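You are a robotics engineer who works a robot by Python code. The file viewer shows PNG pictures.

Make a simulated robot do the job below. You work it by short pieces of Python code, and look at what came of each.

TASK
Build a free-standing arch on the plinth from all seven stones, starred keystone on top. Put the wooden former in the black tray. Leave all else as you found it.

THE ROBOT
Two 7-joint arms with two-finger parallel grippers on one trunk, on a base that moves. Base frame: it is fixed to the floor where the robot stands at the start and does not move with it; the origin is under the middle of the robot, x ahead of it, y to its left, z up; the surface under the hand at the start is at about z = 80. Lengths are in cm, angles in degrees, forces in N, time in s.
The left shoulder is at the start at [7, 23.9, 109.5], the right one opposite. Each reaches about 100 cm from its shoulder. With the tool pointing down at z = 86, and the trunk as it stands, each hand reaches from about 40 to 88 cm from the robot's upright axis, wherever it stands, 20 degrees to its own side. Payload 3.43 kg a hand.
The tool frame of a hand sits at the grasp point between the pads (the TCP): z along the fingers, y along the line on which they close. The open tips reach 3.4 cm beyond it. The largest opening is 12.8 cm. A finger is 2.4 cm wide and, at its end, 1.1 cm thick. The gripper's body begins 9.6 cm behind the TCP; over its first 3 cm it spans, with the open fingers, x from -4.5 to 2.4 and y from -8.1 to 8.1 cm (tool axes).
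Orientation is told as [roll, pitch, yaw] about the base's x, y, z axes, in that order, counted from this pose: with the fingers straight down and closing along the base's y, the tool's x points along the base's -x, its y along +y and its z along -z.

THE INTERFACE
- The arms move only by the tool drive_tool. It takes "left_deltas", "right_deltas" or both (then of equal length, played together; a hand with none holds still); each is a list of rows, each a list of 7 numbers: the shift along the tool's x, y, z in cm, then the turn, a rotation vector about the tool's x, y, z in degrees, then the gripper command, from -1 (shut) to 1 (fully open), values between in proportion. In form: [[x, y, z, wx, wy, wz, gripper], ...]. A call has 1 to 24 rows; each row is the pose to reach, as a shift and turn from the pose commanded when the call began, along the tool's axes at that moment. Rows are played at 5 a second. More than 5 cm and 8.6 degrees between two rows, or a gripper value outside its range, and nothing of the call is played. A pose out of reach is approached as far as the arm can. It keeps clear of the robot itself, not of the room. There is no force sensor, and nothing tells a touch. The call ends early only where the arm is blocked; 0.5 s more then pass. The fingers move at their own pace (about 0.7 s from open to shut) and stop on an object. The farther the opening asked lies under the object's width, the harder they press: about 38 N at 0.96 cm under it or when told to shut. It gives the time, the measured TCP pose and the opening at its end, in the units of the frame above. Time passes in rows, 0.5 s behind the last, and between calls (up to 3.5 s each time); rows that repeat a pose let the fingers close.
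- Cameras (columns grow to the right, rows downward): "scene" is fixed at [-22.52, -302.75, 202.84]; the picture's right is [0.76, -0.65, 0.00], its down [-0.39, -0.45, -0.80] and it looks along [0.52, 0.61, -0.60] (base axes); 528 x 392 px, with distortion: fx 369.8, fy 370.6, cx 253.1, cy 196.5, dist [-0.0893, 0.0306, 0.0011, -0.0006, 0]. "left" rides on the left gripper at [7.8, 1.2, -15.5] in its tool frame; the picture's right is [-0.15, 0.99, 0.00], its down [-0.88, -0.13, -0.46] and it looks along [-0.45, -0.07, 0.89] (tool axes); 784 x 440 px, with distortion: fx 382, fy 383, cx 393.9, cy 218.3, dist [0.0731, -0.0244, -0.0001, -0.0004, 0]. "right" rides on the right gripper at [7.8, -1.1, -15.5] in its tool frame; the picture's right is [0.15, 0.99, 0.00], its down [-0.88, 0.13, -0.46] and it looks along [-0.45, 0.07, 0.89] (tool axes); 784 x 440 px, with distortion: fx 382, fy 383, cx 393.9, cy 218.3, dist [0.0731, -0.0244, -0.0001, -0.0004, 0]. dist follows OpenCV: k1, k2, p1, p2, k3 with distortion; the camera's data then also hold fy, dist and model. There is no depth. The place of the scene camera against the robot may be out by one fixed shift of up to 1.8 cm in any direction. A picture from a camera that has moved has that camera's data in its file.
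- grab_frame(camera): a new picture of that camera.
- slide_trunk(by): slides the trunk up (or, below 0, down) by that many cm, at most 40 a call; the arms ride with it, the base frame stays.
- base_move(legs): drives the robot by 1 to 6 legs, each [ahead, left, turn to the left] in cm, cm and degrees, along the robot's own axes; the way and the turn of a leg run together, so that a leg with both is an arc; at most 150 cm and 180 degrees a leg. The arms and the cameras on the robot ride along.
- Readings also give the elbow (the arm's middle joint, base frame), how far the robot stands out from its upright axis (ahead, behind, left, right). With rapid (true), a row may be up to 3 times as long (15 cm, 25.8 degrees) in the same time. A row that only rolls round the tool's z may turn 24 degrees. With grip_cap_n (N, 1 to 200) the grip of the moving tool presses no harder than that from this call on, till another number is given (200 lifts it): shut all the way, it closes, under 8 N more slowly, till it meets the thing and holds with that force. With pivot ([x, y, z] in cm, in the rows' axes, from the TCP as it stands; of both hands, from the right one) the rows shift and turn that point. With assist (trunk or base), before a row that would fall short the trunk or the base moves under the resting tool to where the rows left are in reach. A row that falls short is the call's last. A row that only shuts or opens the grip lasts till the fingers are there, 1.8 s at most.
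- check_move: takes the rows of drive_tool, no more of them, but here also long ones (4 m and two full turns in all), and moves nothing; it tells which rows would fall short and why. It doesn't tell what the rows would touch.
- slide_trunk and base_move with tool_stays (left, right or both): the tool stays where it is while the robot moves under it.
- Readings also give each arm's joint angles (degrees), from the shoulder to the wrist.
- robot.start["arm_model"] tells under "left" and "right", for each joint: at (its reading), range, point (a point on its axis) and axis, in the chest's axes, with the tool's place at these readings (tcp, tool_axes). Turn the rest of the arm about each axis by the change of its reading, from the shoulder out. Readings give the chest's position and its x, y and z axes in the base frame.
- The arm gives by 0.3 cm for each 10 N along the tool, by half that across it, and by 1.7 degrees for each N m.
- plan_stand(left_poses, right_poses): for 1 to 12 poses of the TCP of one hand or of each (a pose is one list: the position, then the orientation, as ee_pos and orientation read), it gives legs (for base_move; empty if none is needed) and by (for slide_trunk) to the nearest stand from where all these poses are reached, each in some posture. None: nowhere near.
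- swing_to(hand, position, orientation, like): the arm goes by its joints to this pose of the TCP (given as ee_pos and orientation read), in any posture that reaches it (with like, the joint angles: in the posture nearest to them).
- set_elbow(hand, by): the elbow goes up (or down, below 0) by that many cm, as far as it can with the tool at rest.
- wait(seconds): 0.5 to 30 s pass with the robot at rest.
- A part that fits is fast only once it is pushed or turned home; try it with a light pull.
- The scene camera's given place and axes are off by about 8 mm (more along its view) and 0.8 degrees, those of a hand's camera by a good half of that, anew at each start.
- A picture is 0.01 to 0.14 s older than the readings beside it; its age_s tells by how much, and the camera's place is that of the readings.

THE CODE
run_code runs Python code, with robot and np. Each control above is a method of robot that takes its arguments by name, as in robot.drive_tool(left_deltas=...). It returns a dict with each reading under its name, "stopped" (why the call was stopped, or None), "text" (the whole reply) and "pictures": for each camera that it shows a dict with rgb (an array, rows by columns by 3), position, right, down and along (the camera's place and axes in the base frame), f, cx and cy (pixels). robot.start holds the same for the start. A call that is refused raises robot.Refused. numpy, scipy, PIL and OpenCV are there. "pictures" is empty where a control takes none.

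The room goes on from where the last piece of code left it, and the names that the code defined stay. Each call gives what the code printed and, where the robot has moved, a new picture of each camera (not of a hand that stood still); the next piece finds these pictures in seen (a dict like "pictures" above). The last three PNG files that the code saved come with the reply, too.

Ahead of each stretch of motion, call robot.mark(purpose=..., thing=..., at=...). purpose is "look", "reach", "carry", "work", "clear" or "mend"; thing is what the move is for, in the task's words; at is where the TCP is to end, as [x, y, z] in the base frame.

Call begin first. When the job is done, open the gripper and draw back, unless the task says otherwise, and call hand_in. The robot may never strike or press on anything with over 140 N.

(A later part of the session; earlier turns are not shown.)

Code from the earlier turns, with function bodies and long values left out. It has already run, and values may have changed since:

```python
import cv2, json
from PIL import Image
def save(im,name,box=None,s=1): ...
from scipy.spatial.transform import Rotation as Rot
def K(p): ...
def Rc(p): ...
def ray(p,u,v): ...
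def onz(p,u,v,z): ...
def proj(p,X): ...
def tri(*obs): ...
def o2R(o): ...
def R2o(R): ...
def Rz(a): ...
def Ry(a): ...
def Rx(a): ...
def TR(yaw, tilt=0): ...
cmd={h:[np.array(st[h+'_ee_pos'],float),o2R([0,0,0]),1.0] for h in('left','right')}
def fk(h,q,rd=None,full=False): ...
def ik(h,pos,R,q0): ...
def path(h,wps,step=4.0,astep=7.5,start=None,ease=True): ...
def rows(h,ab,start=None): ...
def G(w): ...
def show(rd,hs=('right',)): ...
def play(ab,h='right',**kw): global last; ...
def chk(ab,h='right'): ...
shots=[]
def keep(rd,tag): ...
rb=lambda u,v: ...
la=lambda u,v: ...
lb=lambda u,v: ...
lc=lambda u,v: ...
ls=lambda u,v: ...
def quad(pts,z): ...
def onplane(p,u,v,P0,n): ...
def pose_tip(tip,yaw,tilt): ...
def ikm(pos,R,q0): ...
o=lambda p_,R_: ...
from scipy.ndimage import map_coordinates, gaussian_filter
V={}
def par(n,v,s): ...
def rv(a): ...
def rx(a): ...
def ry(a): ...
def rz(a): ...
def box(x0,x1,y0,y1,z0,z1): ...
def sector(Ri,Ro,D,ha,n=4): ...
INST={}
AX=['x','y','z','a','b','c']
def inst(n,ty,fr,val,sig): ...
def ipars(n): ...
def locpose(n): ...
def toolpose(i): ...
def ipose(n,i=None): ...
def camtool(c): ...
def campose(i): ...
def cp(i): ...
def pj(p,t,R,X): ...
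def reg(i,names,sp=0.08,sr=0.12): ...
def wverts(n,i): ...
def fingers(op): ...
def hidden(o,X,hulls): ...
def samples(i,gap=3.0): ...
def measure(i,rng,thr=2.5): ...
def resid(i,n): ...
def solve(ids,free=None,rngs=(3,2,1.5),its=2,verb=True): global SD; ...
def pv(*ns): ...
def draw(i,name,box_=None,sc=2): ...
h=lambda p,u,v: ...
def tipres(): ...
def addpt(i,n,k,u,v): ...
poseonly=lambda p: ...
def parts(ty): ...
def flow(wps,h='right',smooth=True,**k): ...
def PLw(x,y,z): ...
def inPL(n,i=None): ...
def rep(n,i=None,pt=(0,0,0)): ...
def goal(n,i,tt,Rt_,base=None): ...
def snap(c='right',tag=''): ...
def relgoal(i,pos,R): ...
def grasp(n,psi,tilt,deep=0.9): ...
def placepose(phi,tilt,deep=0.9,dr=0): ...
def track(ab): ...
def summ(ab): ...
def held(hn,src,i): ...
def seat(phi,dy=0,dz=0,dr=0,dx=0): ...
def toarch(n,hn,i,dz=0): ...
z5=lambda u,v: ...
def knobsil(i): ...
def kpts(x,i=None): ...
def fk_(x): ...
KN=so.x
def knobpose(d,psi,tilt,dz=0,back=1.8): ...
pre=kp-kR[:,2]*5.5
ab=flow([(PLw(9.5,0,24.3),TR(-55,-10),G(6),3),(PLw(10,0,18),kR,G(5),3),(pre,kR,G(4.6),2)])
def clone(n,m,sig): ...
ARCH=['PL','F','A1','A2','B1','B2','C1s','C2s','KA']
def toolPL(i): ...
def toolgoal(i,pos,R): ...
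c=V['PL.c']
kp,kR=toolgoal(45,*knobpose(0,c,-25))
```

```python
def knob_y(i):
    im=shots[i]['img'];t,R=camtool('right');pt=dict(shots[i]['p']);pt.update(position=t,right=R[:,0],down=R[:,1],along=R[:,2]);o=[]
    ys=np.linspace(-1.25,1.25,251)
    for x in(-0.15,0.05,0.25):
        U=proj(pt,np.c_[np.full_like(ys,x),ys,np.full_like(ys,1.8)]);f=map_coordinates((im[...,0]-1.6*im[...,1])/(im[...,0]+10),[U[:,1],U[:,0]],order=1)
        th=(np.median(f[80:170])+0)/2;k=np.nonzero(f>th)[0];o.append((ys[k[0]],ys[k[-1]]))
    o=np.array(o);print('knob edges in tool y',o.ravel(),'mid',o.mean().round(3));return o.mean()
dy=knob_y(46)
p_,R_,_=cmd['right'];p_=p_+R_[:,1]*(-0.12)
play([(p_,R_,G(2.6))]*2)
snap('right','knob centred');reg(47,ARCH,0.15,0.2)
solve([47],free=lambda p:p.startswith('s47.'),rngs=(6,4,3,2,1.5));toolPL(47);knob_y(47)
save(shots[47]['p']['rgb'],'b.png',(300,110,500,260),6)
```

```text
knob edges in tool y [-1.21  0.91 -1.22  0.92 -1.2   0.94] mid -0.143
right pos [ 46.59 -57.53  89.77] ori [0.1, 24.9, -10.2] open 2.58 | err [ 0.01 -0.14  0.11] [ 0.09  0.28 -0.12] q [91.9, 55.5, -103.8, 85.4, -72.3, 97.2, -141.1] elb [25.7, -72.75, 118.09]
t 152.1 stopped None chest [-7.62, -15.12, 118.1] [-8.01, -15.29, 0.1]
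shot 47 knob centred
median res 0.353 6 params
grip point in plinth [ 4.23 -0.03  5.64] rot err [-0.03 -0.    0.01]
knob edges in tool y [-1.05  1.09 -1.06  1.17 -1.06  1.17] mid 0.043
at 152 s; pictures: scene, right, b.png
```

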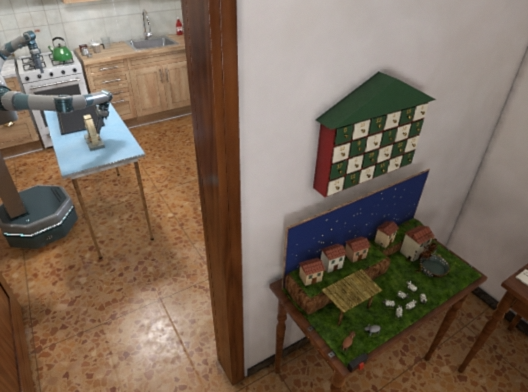

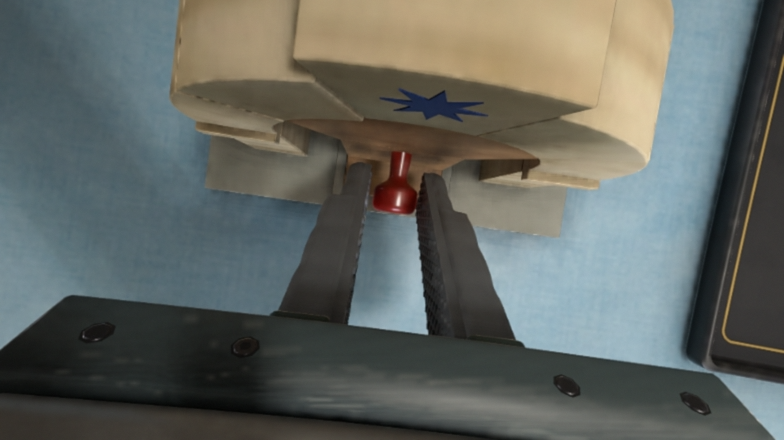

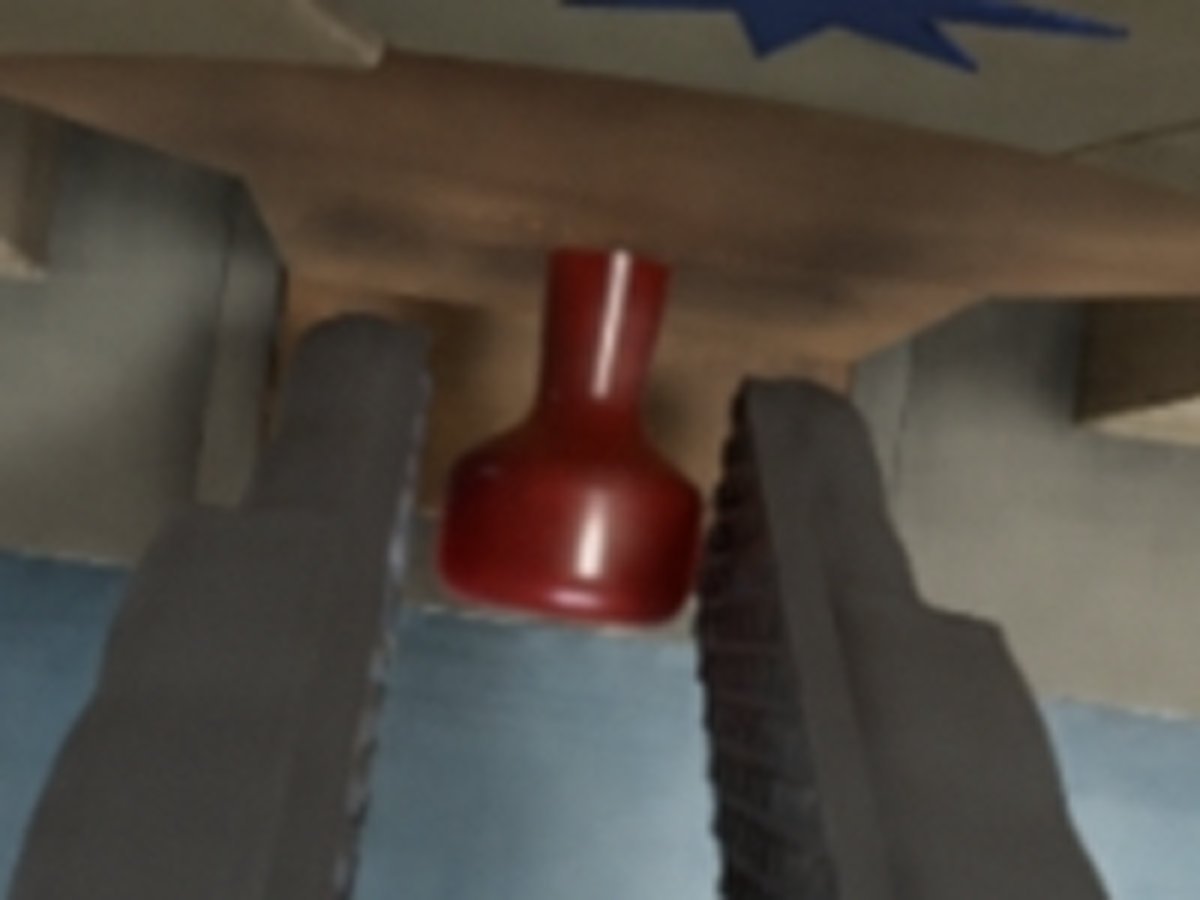

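```python
def check(tag,d):
    p=snap('right',tag);i=len(shots)-1;names=[]
    for n in('B1','B2','C1s','C2s','KA'):
        m='%s_%d'%(n,i);inst(m,INST[n]['ty'],'plinth',[V[prev[n]+'.'+k] for k in AX],[.3,.04,.05,.3,.3,1.5]);names.append(m)
    m='F_%d'%i;inst(m,'former','plinth',[d,0,0,0,0,0],[.3,.1,.1,.3,.7,.7]);names.append(m)
    reg(i,['PL','A1','A2']+names,0.12,0.15)
    solve([i],free=lambda p:p.split('.')[0] in names+['s%d'%i],rngs=(6,4,3,2,1.5),verb=False)
    for n in names: print(n,np.array([V[n+'.'+k] for k in AX]))
    for n in('B1','B2','C1s','C2s','KA'): prev[n]='%s_%d'%(n,i)
    toolPL(i);draw(i,'a.png',(100,0,720,300),2.5);return i
prev={n:n for n in('B1','B2','C1s','C2s','KA')}
p_,R_,_=cmd['right'];ex,ey,ez=locpose('PL')[1].T
play([(p_,R_,-1)],grip_cap_n=30)
i=check('knob gripped',0)
```

```text
right pos [ 46.59 -57.52  89.77] ori [-0.1, 24.7, -10.2] open 2.08 | err [ 0.01 -0.13  0.11] [-0.12  0.12 -0.04] q [92.0, 55.6, -103.8, 85.7, -72.4, 97.1, -140.9] elb [25.58, -72.51, 118.58]
t 153.0 stopped None chest [-7.6, -15.12, 118.1] [-8.01, -15.29, 0.1]
shot 48 knob gripped
B1_48 [ -0.04   6.79  10.18 -71.89   0.17  -0.18]
B2_48 [ 0.08 -6.78 10.27 72.49 -0.08  0.06]
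C1s_48 [  0.     4.19  13.68 -34.9   -0.02  -0.99]
C2s_48 [ 0.07 -4.2  13.76 34.34  0.2   0.63]
KA_48 [-0.05  0.01 14.95 -0.3   0.17 -0.12]
F_48 [-0.03 -0.   -0.06 -0.02  0.24 -0.54]
grip point in plinth [ 4.25 -0.02  5.63] rot err [-0.05 -0.04 -0.03]
at 153 s; pictures: scene, right, a.png
```

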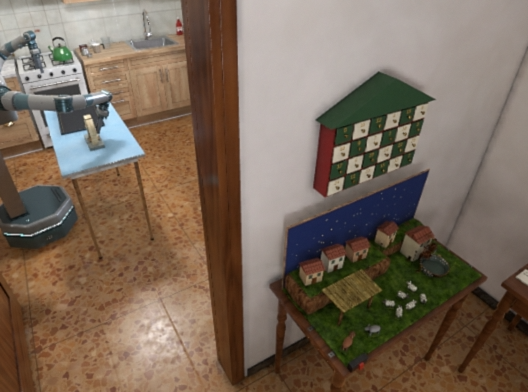

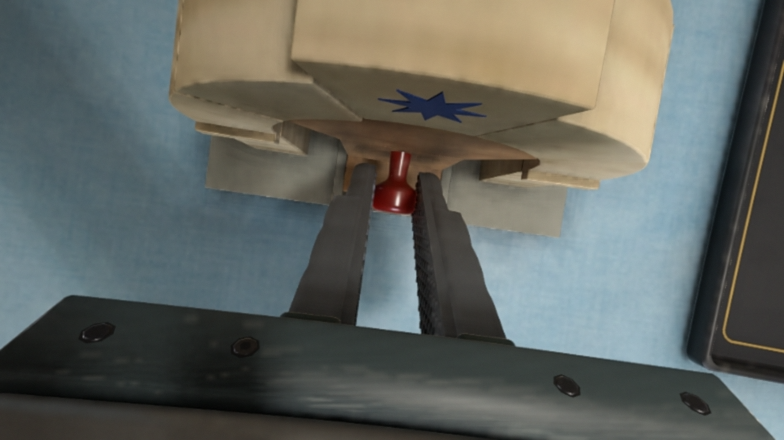

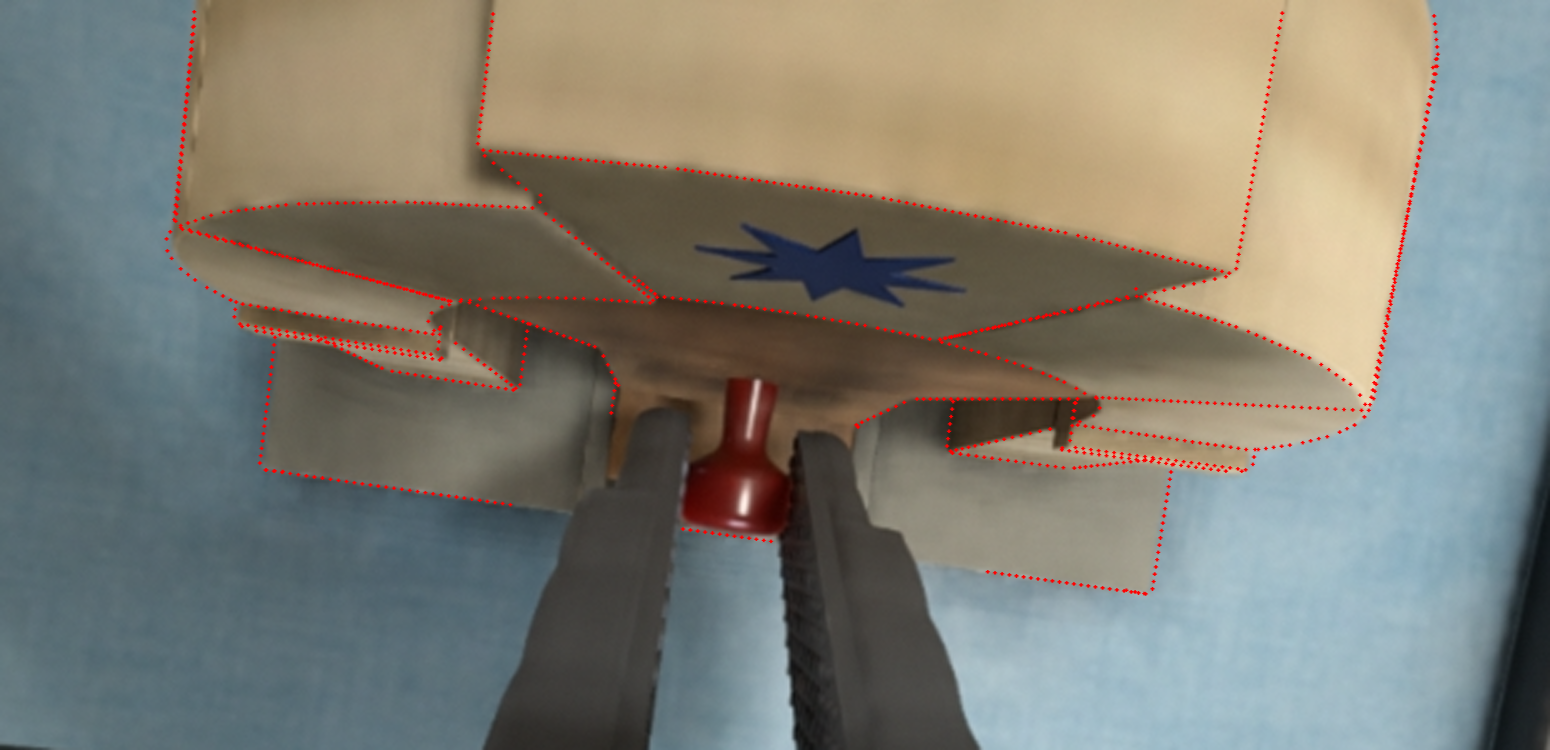

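```python
robot.mark(purpose='work',thing='draw the wooden former out from under the arch',at=(p_+8*ex).tolist())
p0_=p_.copy()
play(flow([(p0_+0.7*ex-0.03*ez,R_,-1,0.18)]))
i=check('pull 0.7',0.7)
```

```text
right pos [ 46.92 -57.54  89.96] ori [-0.2, 25.1, -10.2] open 2.08 | err [-0.35 -0.02  0.33] [-0.14  0.53  0.01] q [91.7, 54.9, -103.7, 84.2, -72.2, 97.5, -141.7] elb [26.21, -72.33, 118.17]
t 154.4 stopped None chest [-7.7, -15.04, 118.2] [-8.02, -15.29, -0.0]
shot 49 pull 0.7
B1_49 [ -0.05   6.81  10.2  -72.01   0.17  -0.01]
B2_49 [ 0.17 -6.82 10.27 72.54  1.43 -2.04]
C1s_49 [  0.27   4.2   13.7  -34.53   0.13  -0.73]
C2s_49 [ 0.31 -4.21 13.84 34.09  0.39  0.33]
KA_49 [ 0.24 -0.01 15.02 -0.32  0.25 -0.18]
F_49 [ 0.85  0.08 -0.08 -0.09 -0.16 -0.33]
grip point in plinth [ 4.53 -0.05  5.69] rot err [-0.06  0.34  0.02]
at 154 s; pictures: scene, a.png
```

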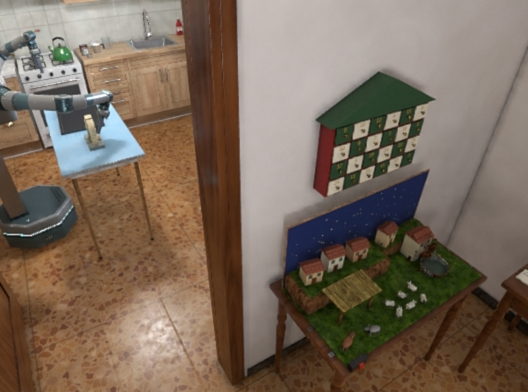

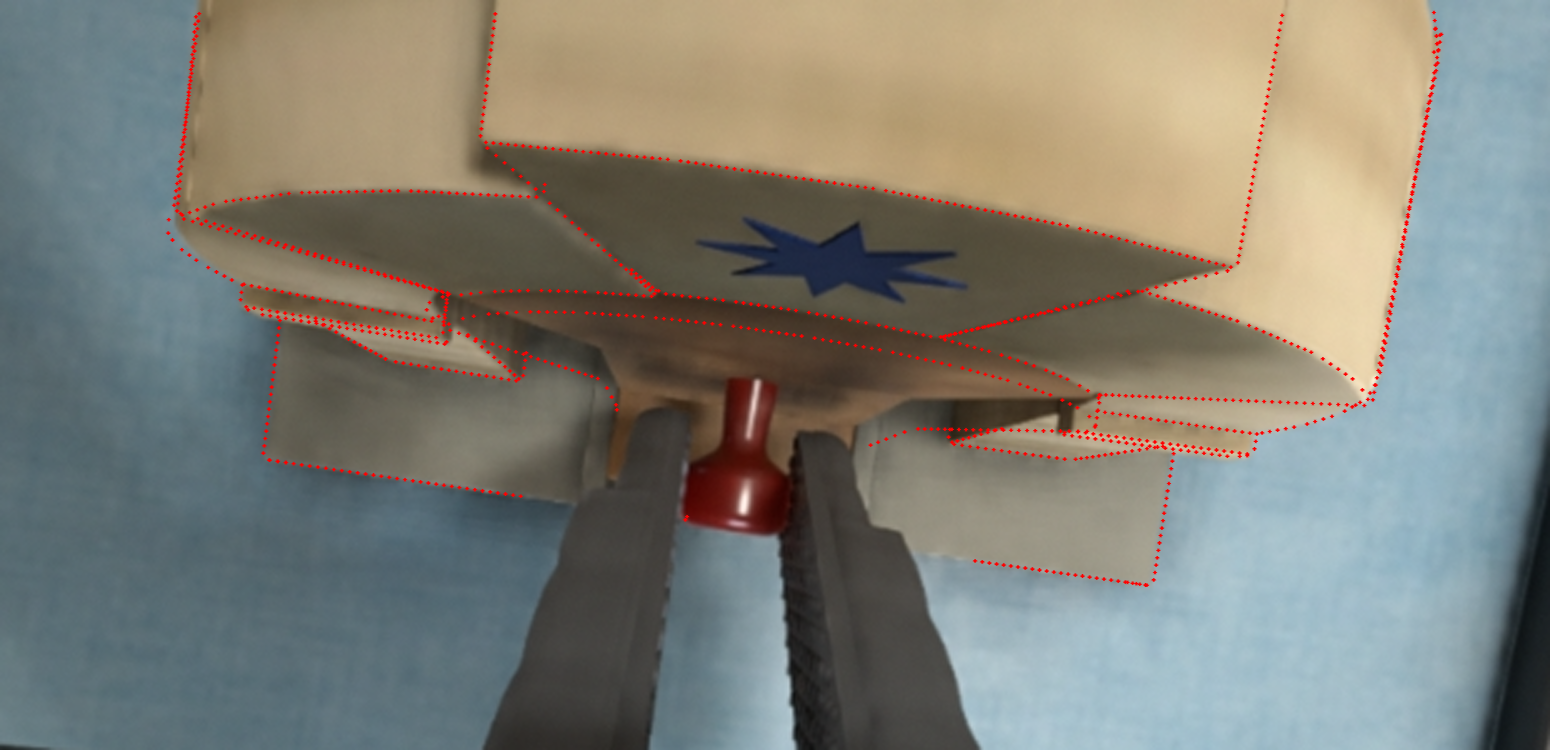

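```python
def nudge(dx=0,dy=0,dz=0,dp=0):
    p_,R_,g_=cmd['right'];k=p_+R_[:,2]*1.8;D=rv(ey*dp);R2=D@R_;return k+dx*ex+dy*ey+dz*ez-R2[:,2]*1.8,R2
def check(tag):
    p=snap('right',tag);i=len(shots)-1;names=[]
    reg(i,['PL','A1','A2','B1','B2'],0.12,0.15);shots[i]['inst']=['PL','A1','A2','B1','B2']+[prev[n] for n in('C1s','C2s','KA')]+['hF']
    best=None
    for n in('C1s','C2s','KA'):
        m='%s_%d'%(n,i);inst(m,INST[n]['ty'],'plinth',[V[prev[n]+'.'+k] for k in AX],[.3,.04,.06,.3,.3,1.5]);names.append(m)
    shots[i]['inst']=['PL','A1','A2','B1','B2','hF']+names
    solve([i],free=lambda p:p.split('.')[0] in names+['s%d'%i],rngs=(12,8,5,3,2,1.5),verb=False)
    for n in names: print(n,np.array([V[n+'.'+k] for k in AX]))
    for n in('C1s','C2s','KA'): prev[n]='%s_%d'%(n,i)
    toolPL(i);rep('hF',i);draw(i,'a.png',(100,0,720,300),2.5);return i
t,R=ipose('F');tp,tR=toolpose(48);Rb=tR@rz(90)@np.diag([1.,-1,-1]);inst('hF','former','tool',[*(Rb.T@(t-tp)),*Rot.from_matrix(Rb.T@R).as_euler('xyz',degrees=True)],[.05,.05,.05,.3,.3,.3])
robot.mark(purpose='mend',thing='set the wooden former down flat, off the stones',at=cmd['right'][0].tolist())
play([(*nudge(0.05,0.02,-0.16,-0.55),-1)]*2)
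i=check('lowered')
```

```text
right pos [ 47.04 -57.6   89.7 ] ori [-0.3, 24.6, -10.2] open 2.08 | err [-0.27 -0.1   0.22] [-0.22  0.59  0.05] q [91.7, 54.8, -103.6, 84.3, -72.6, 97.3, -141.6] elb [26.09, -72.56, 118.66]
t 155.0 stopped None chest [-7.73, -15.05, 118.2] [-8.01, -15.3, -0.0]
shot 50 lowered
C1s_50 [  0.34   4.19  13.66 -34.54  -0.07  -0.43]
C2s_50 [ 0.44 -4.21 13.87 34.23  0.38  0.28]
KA_50 [ 0.36 -0.03 14.99 -0.22  0.11 -0.09]
grip point in plinth [ 4.67 -0.02  5.67] rot err [-0.04 -0.29  0.13]
hF in plinth [ 0.44 -0.01  0.02] rpy [ 0.01 -0.25 -0.02]
at 155 s; pictures: scene, a.png
```

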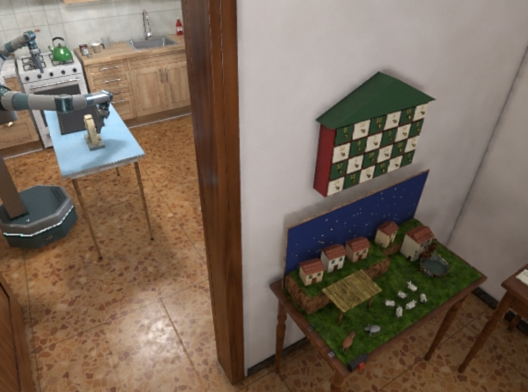

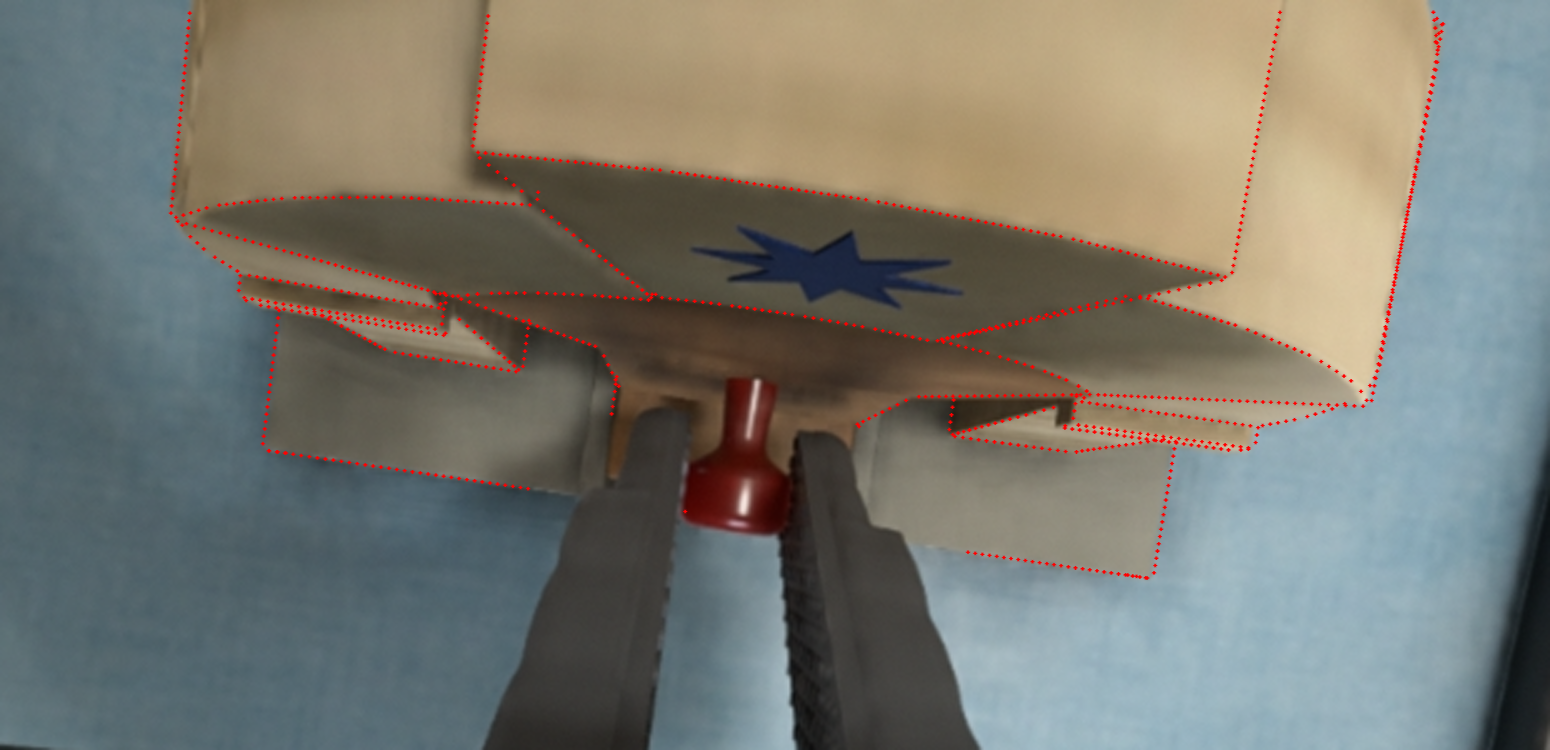

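```python
def strip(ids,bx,sc_,name,vert=False,gam=1.0):
    ims=[cv2.resize(shots[i]['p']['rgb'][bx[1]:bx[3],bx[0]:bx[2]],None,fx=sc_,fy=sc_,interpolation=cv2.INTER_CUBIC) for i in ids]
    im=(np.vstack if vert else np.hstack)(ims).astype(float);lo,hi=np.percentile(im,[1,99.5]);Image.fromarray(np.clip((im-lo)/(hi-lo)*255,0,255).astype(np.uint8)).save(name)
strip([47,48,49,50],(160,0,240,140),5,'a.png');strip([47,48,49,50],(610,0,690,200),5,'b.png');strip([48,49,50],(250,50,620,200),3,'c.png',True)
```

```text
at 155 s; pictures: a.png, b.png, c.png
```

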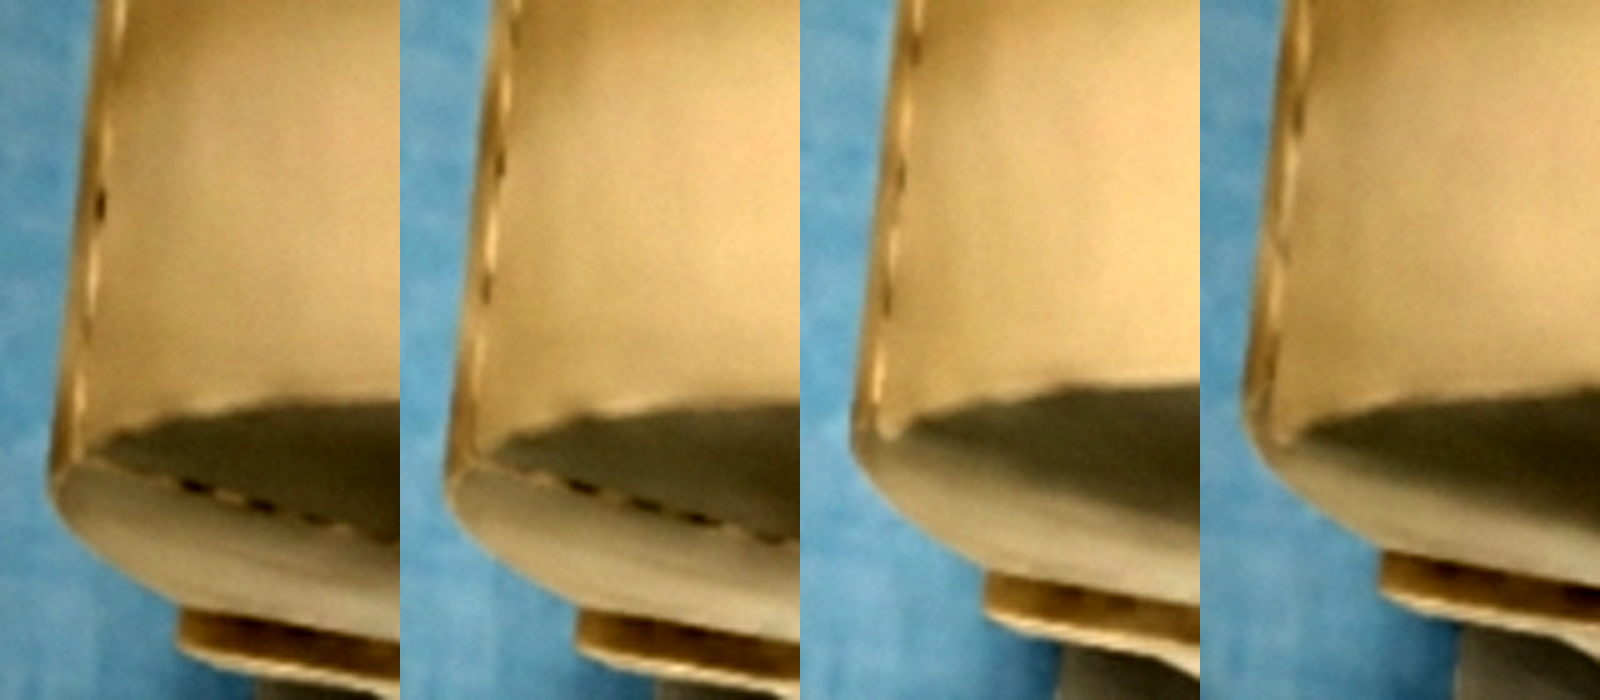

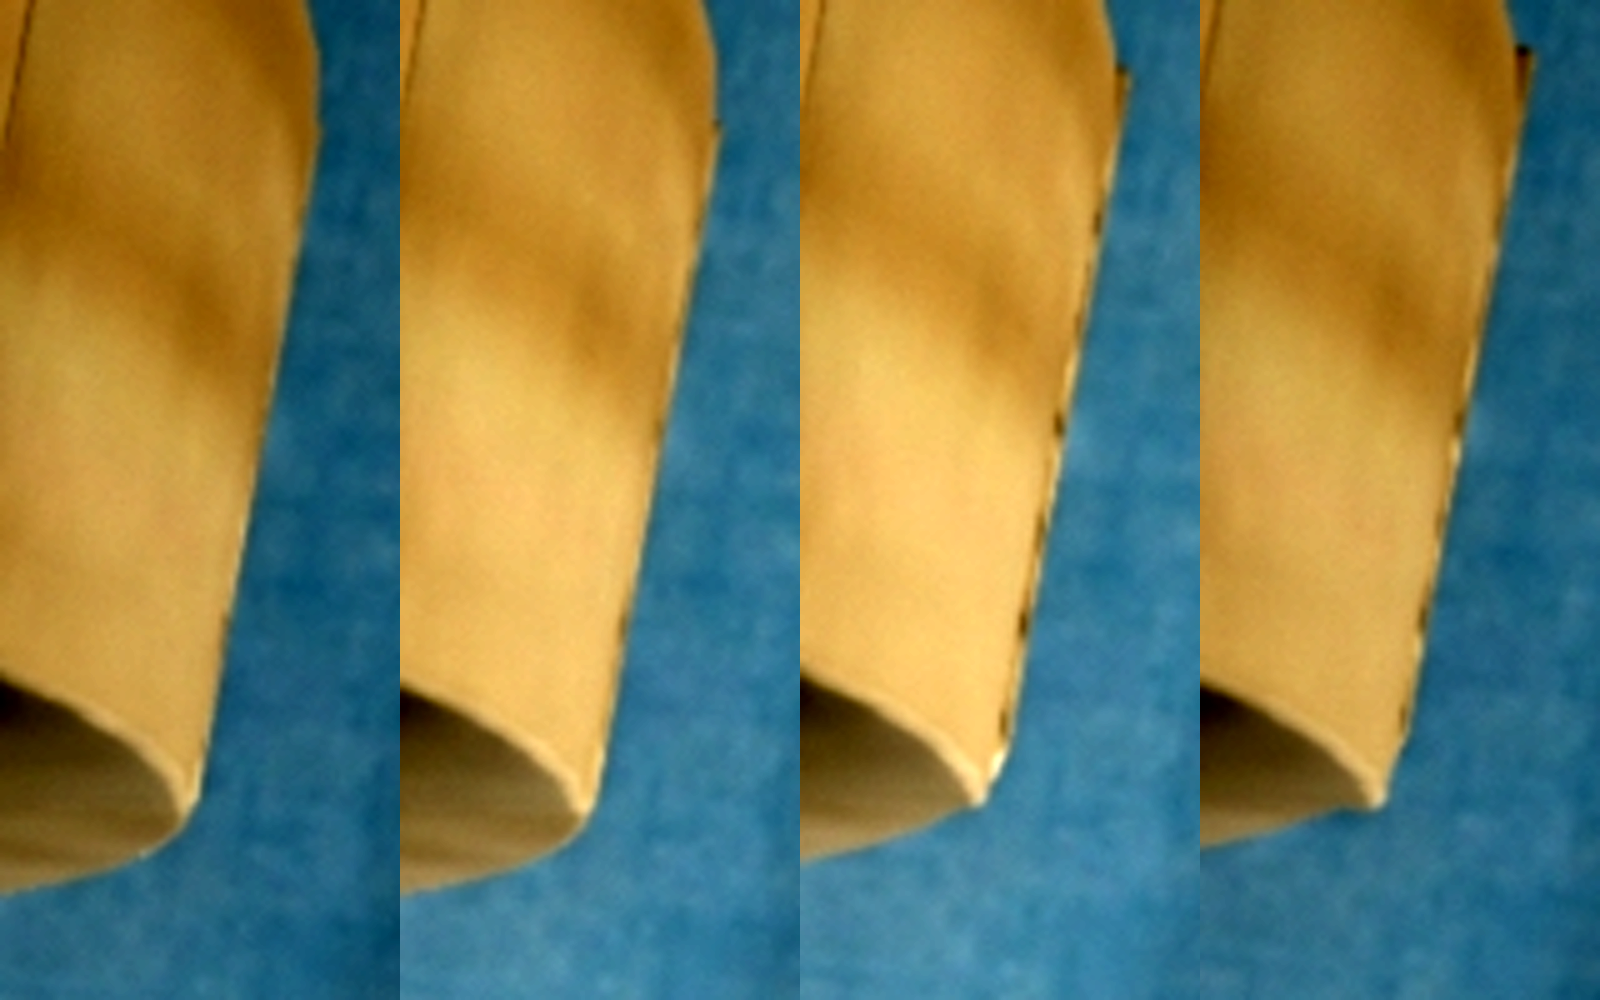

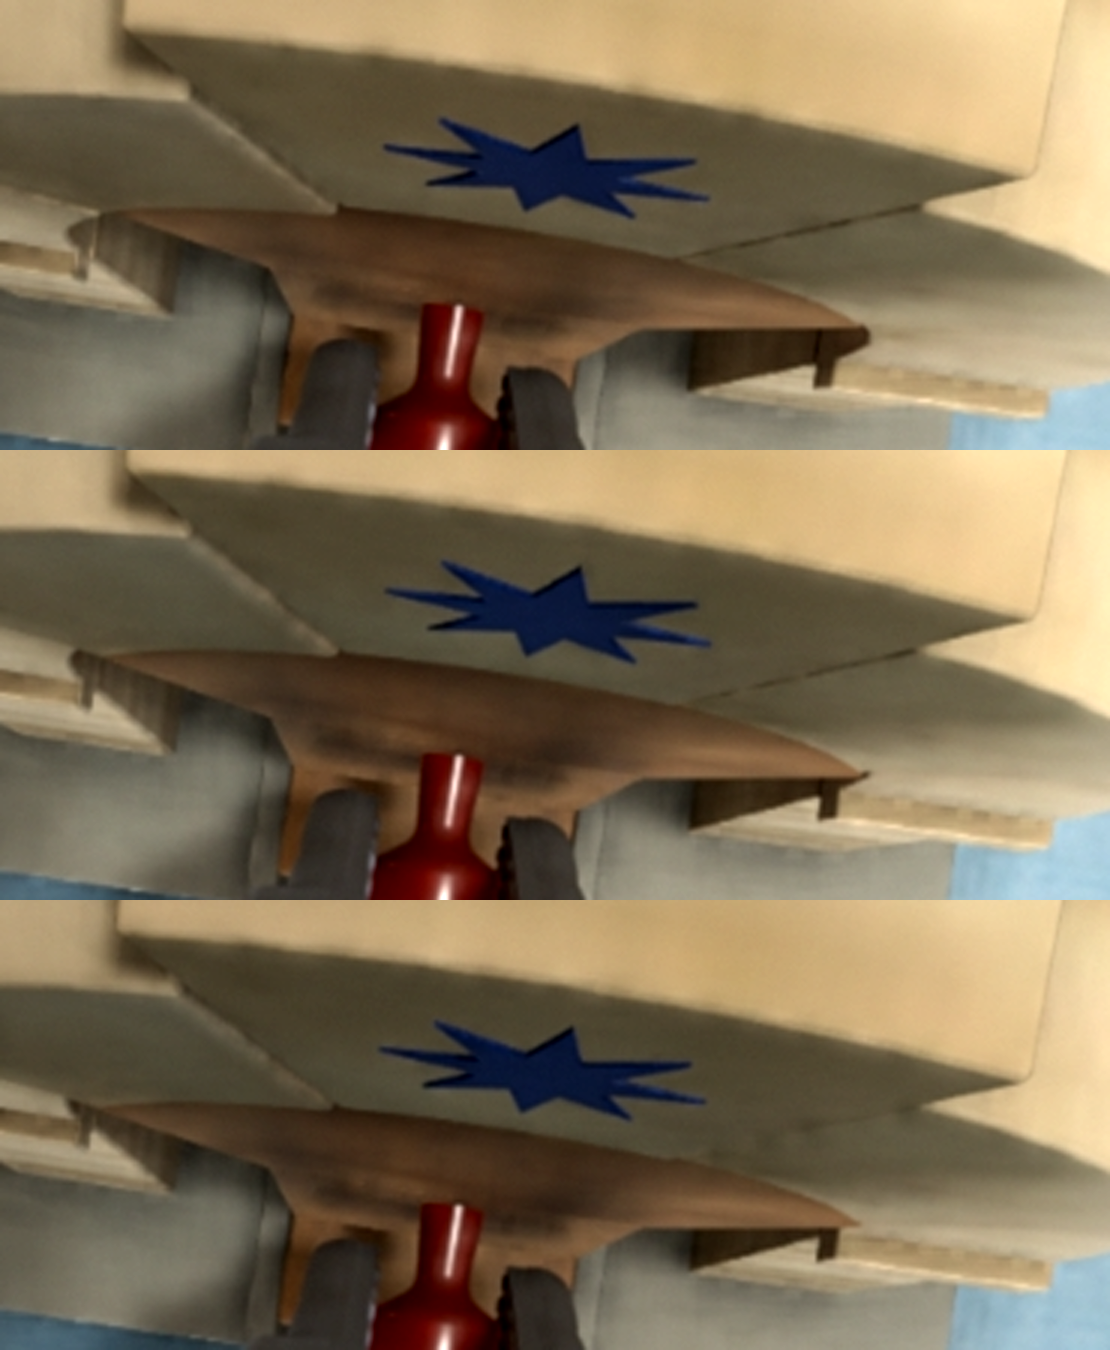

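```python
p_,R_,_=cmd['right']
play([(p_,R_,G(2.7))])
def check2(tag,d):
    p=snap('right',tag);i=len(shots)-1;names=[]
    for n in('C1s','C2s','KA'):
        m='%s_%d'%(n,i);inst(m,INST[n]['ty'],'plinth',[V[prev[n]+'.'+k] for k in AX],[.3,.04,.06,.3,.3,1.5]);names.append(m)
    m='F_%d'%i;inst(m,'former','plinth',[d,0,0,0,0,0],[.3,.1,0,0,0.0,.7]);names.append(m)
    reg(i,['PL','A1','A2','B1','B2']+names,0.12,0.15)
    solve([i],free=lambda p:p.split('.')[0] in names+['s%d'%i],rngs=(12,8,5,3,2,1.5),verb=False)
    for n in names: print(n,np.array([V[n+'.'+k] for k in AX]))
    for n in('C1s','C2s','KA'): prev[n]='%s_%d'%(n,i)
    toolPL(i);draw(i,'a.png',(100,0,720,300),2.5);return i
i=check2('settled',0.44)
strip([48,50,i],(250,50,620,230),3,'c.png',True)
```

```text
right pos [ 47.3  -57.53  89.46] ori [-0.2, 24.1, -10.5] open 2.67 | err [-0.01 -0.03 -0.02] [-0.22  0.08 -0.3 ] q [91.7, 55.1, -103.5, 84.7, -72.9, 96.5, -141.1] elb [26.01, -72.66, 118.42]
t 155.9 stopped None chest [-7.49, -15.12, 118.16] [-8.0, -15.29, 0.1]
shot 51 settled
C1s_51 [  0.35   4.21  13.65 -34.88   0.03  -0.3 ]
C2s_51 [ 0.44 -4.22 13.89 34.45  0.33  0.29]
KA_51 [ 0.35 -0.05 15.   -0.25  0.03 -0.05]
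F_51 [ 0.43 -0.02  0.    0.    0.   -0.16]
grip point in plinth [4.92 0.04 5.42] rot err [ 0.13 -0.99 -0.39]
at 156 s; pictures: scene, right, a.png, c.png
```

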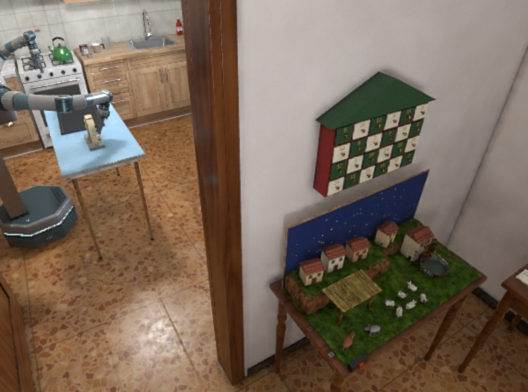

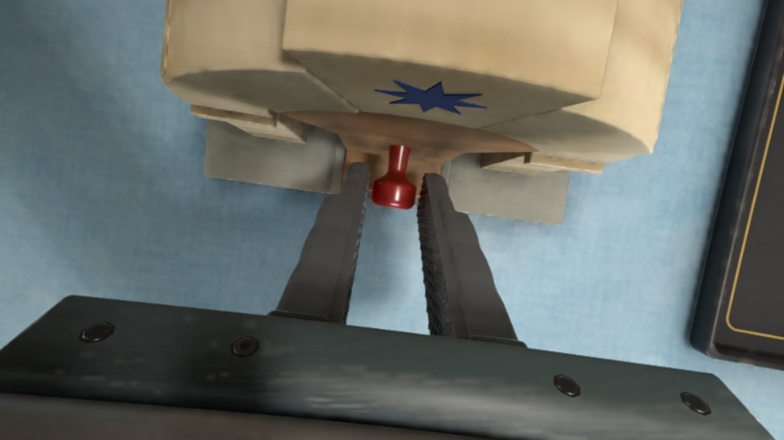

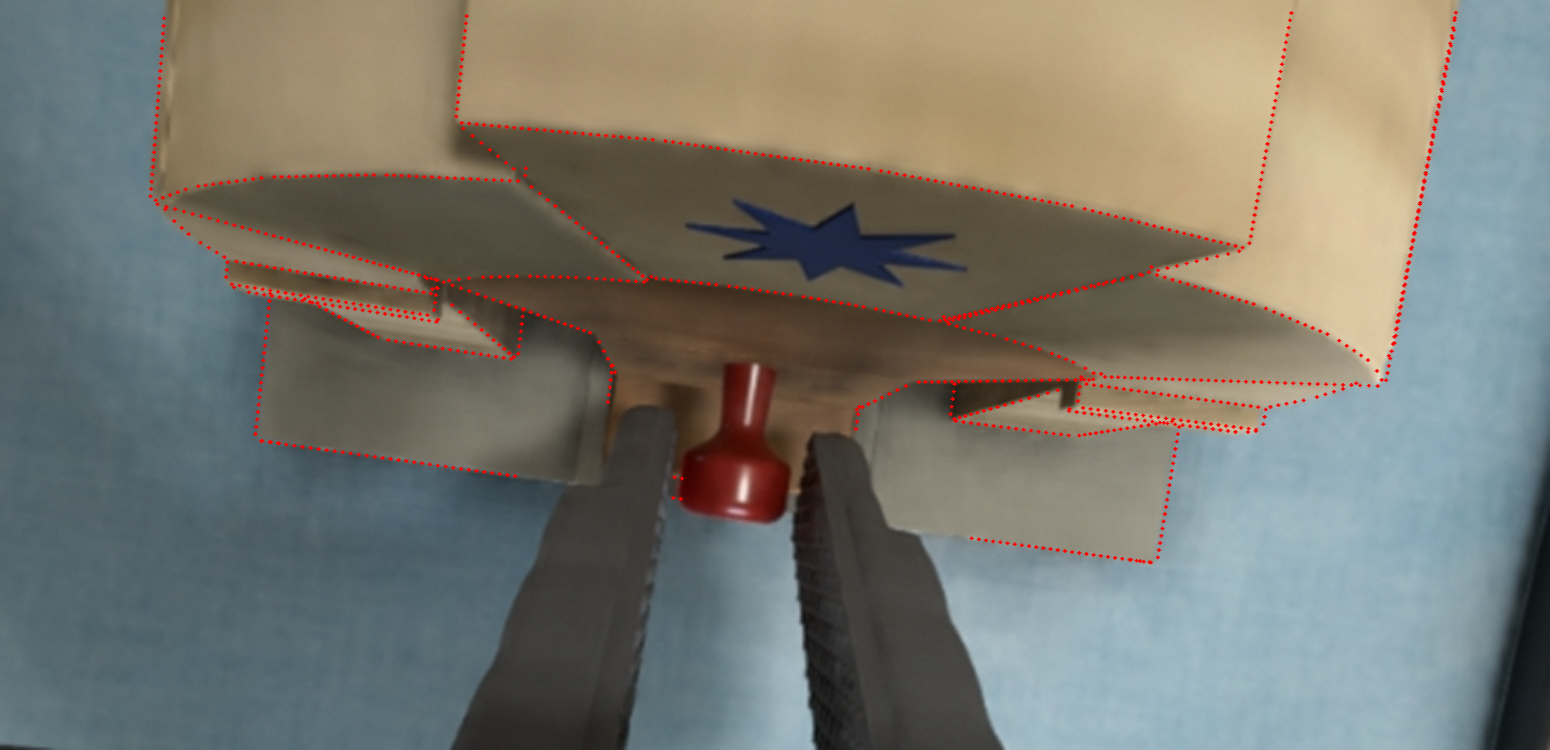

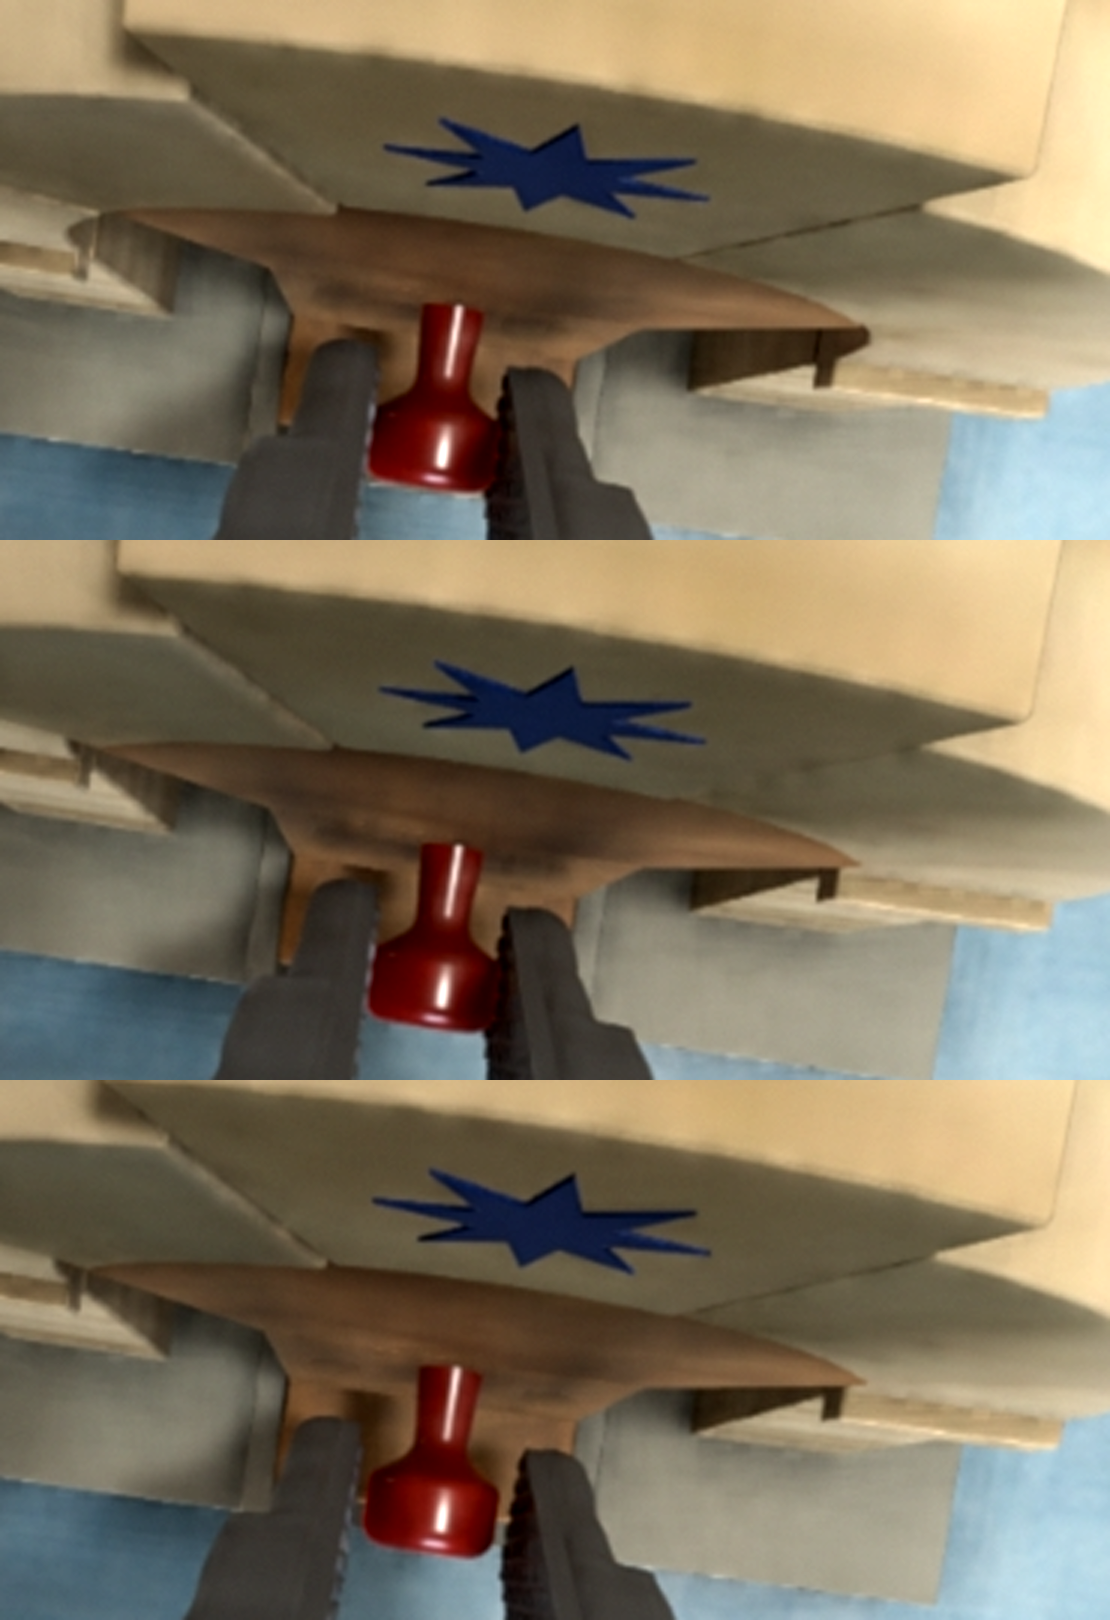

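```python
p_,R_=nudge(0,-0.05,0,0)
play([(p_,R_,G(2.7)),(p_,R_,-1)],grip_cap_n=4)
i=check2('light grip',0.43)
robot.mark(purpose='work',thing='draw the wooden former out from under the arch',at=(p_+7.5*ex).tolist())
play(flow([(*nudge(0.3,0,-0.02,0),-1,0.1)]))
j=check2('light pull',0.65)
strip([i,j],(250,50,620,230),3,'c.png',True)
```

```text
right pos [ 47.26 -57.75  89.58] ori [-0.1, 24.1, -10.4] open 2.18 | err [-0.04 -0.2   0.1 ] [-0.13  0.07 -0.24] q [91.6, 55.1, -103.5, 84.4, -72.9, 96.7, -141.4] elb [26.01, -72.66, 118.42]
t 157.0 stopped None chest [-7.52, -15.12, 118.16] [-8.02, -15.29, -0.0]
shot 52 light grip
C1s_52 [  0.37   4.23  13.64 -35.26   0.23  -0.66]
C2s_52 [ 0.44 -4.22 13.9  34.68  0.35  0.12]
KA_52 [ 0.34 -0.06 14.99 -0.49  0.05 -0.29]
F_52 [ 0.42 -0.02  0.    0.    0.   -0.59]
grip point in plinth [ 4.94 -0.07  5.42] rot err [ 0.07 -0.88 -0.38]
right pos [ 47.31 -57.76  89.55] ori [-0.1, 24.2, -10.4] open 2.18 | err [-0.28 -0.16  0.09] [-0.11  0.17 -0.24] q [91.5, 55.0, -103.5, 84.1, -72.9, 96.8, -141.6] elb [26.06, -72.49, 118.38]
t 158.5 stopped None chest [-7.54, -15.09, 118.16] [-8.01, -15.29, -0.0]
shot 53 light pull
C1s_53 [  0.37   4.24  13.64 -35.38   0.23  -0.65]
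C2s_53 [ 0.44 -4.22 13.9  34.82  0.41  0.24]
KA_53 [ 0.34 -0.06 15.   -0.66  0.07 -0.23]
F_53 [ 0.66  0.1   0.    0.    0.   -0.52]
grip point in plinth [ 4.99 -0.08  5.39] rot err [ 0.08 -0.77 -0.37]
at 158 s; pictures: scene, right, a.png, c.png
```

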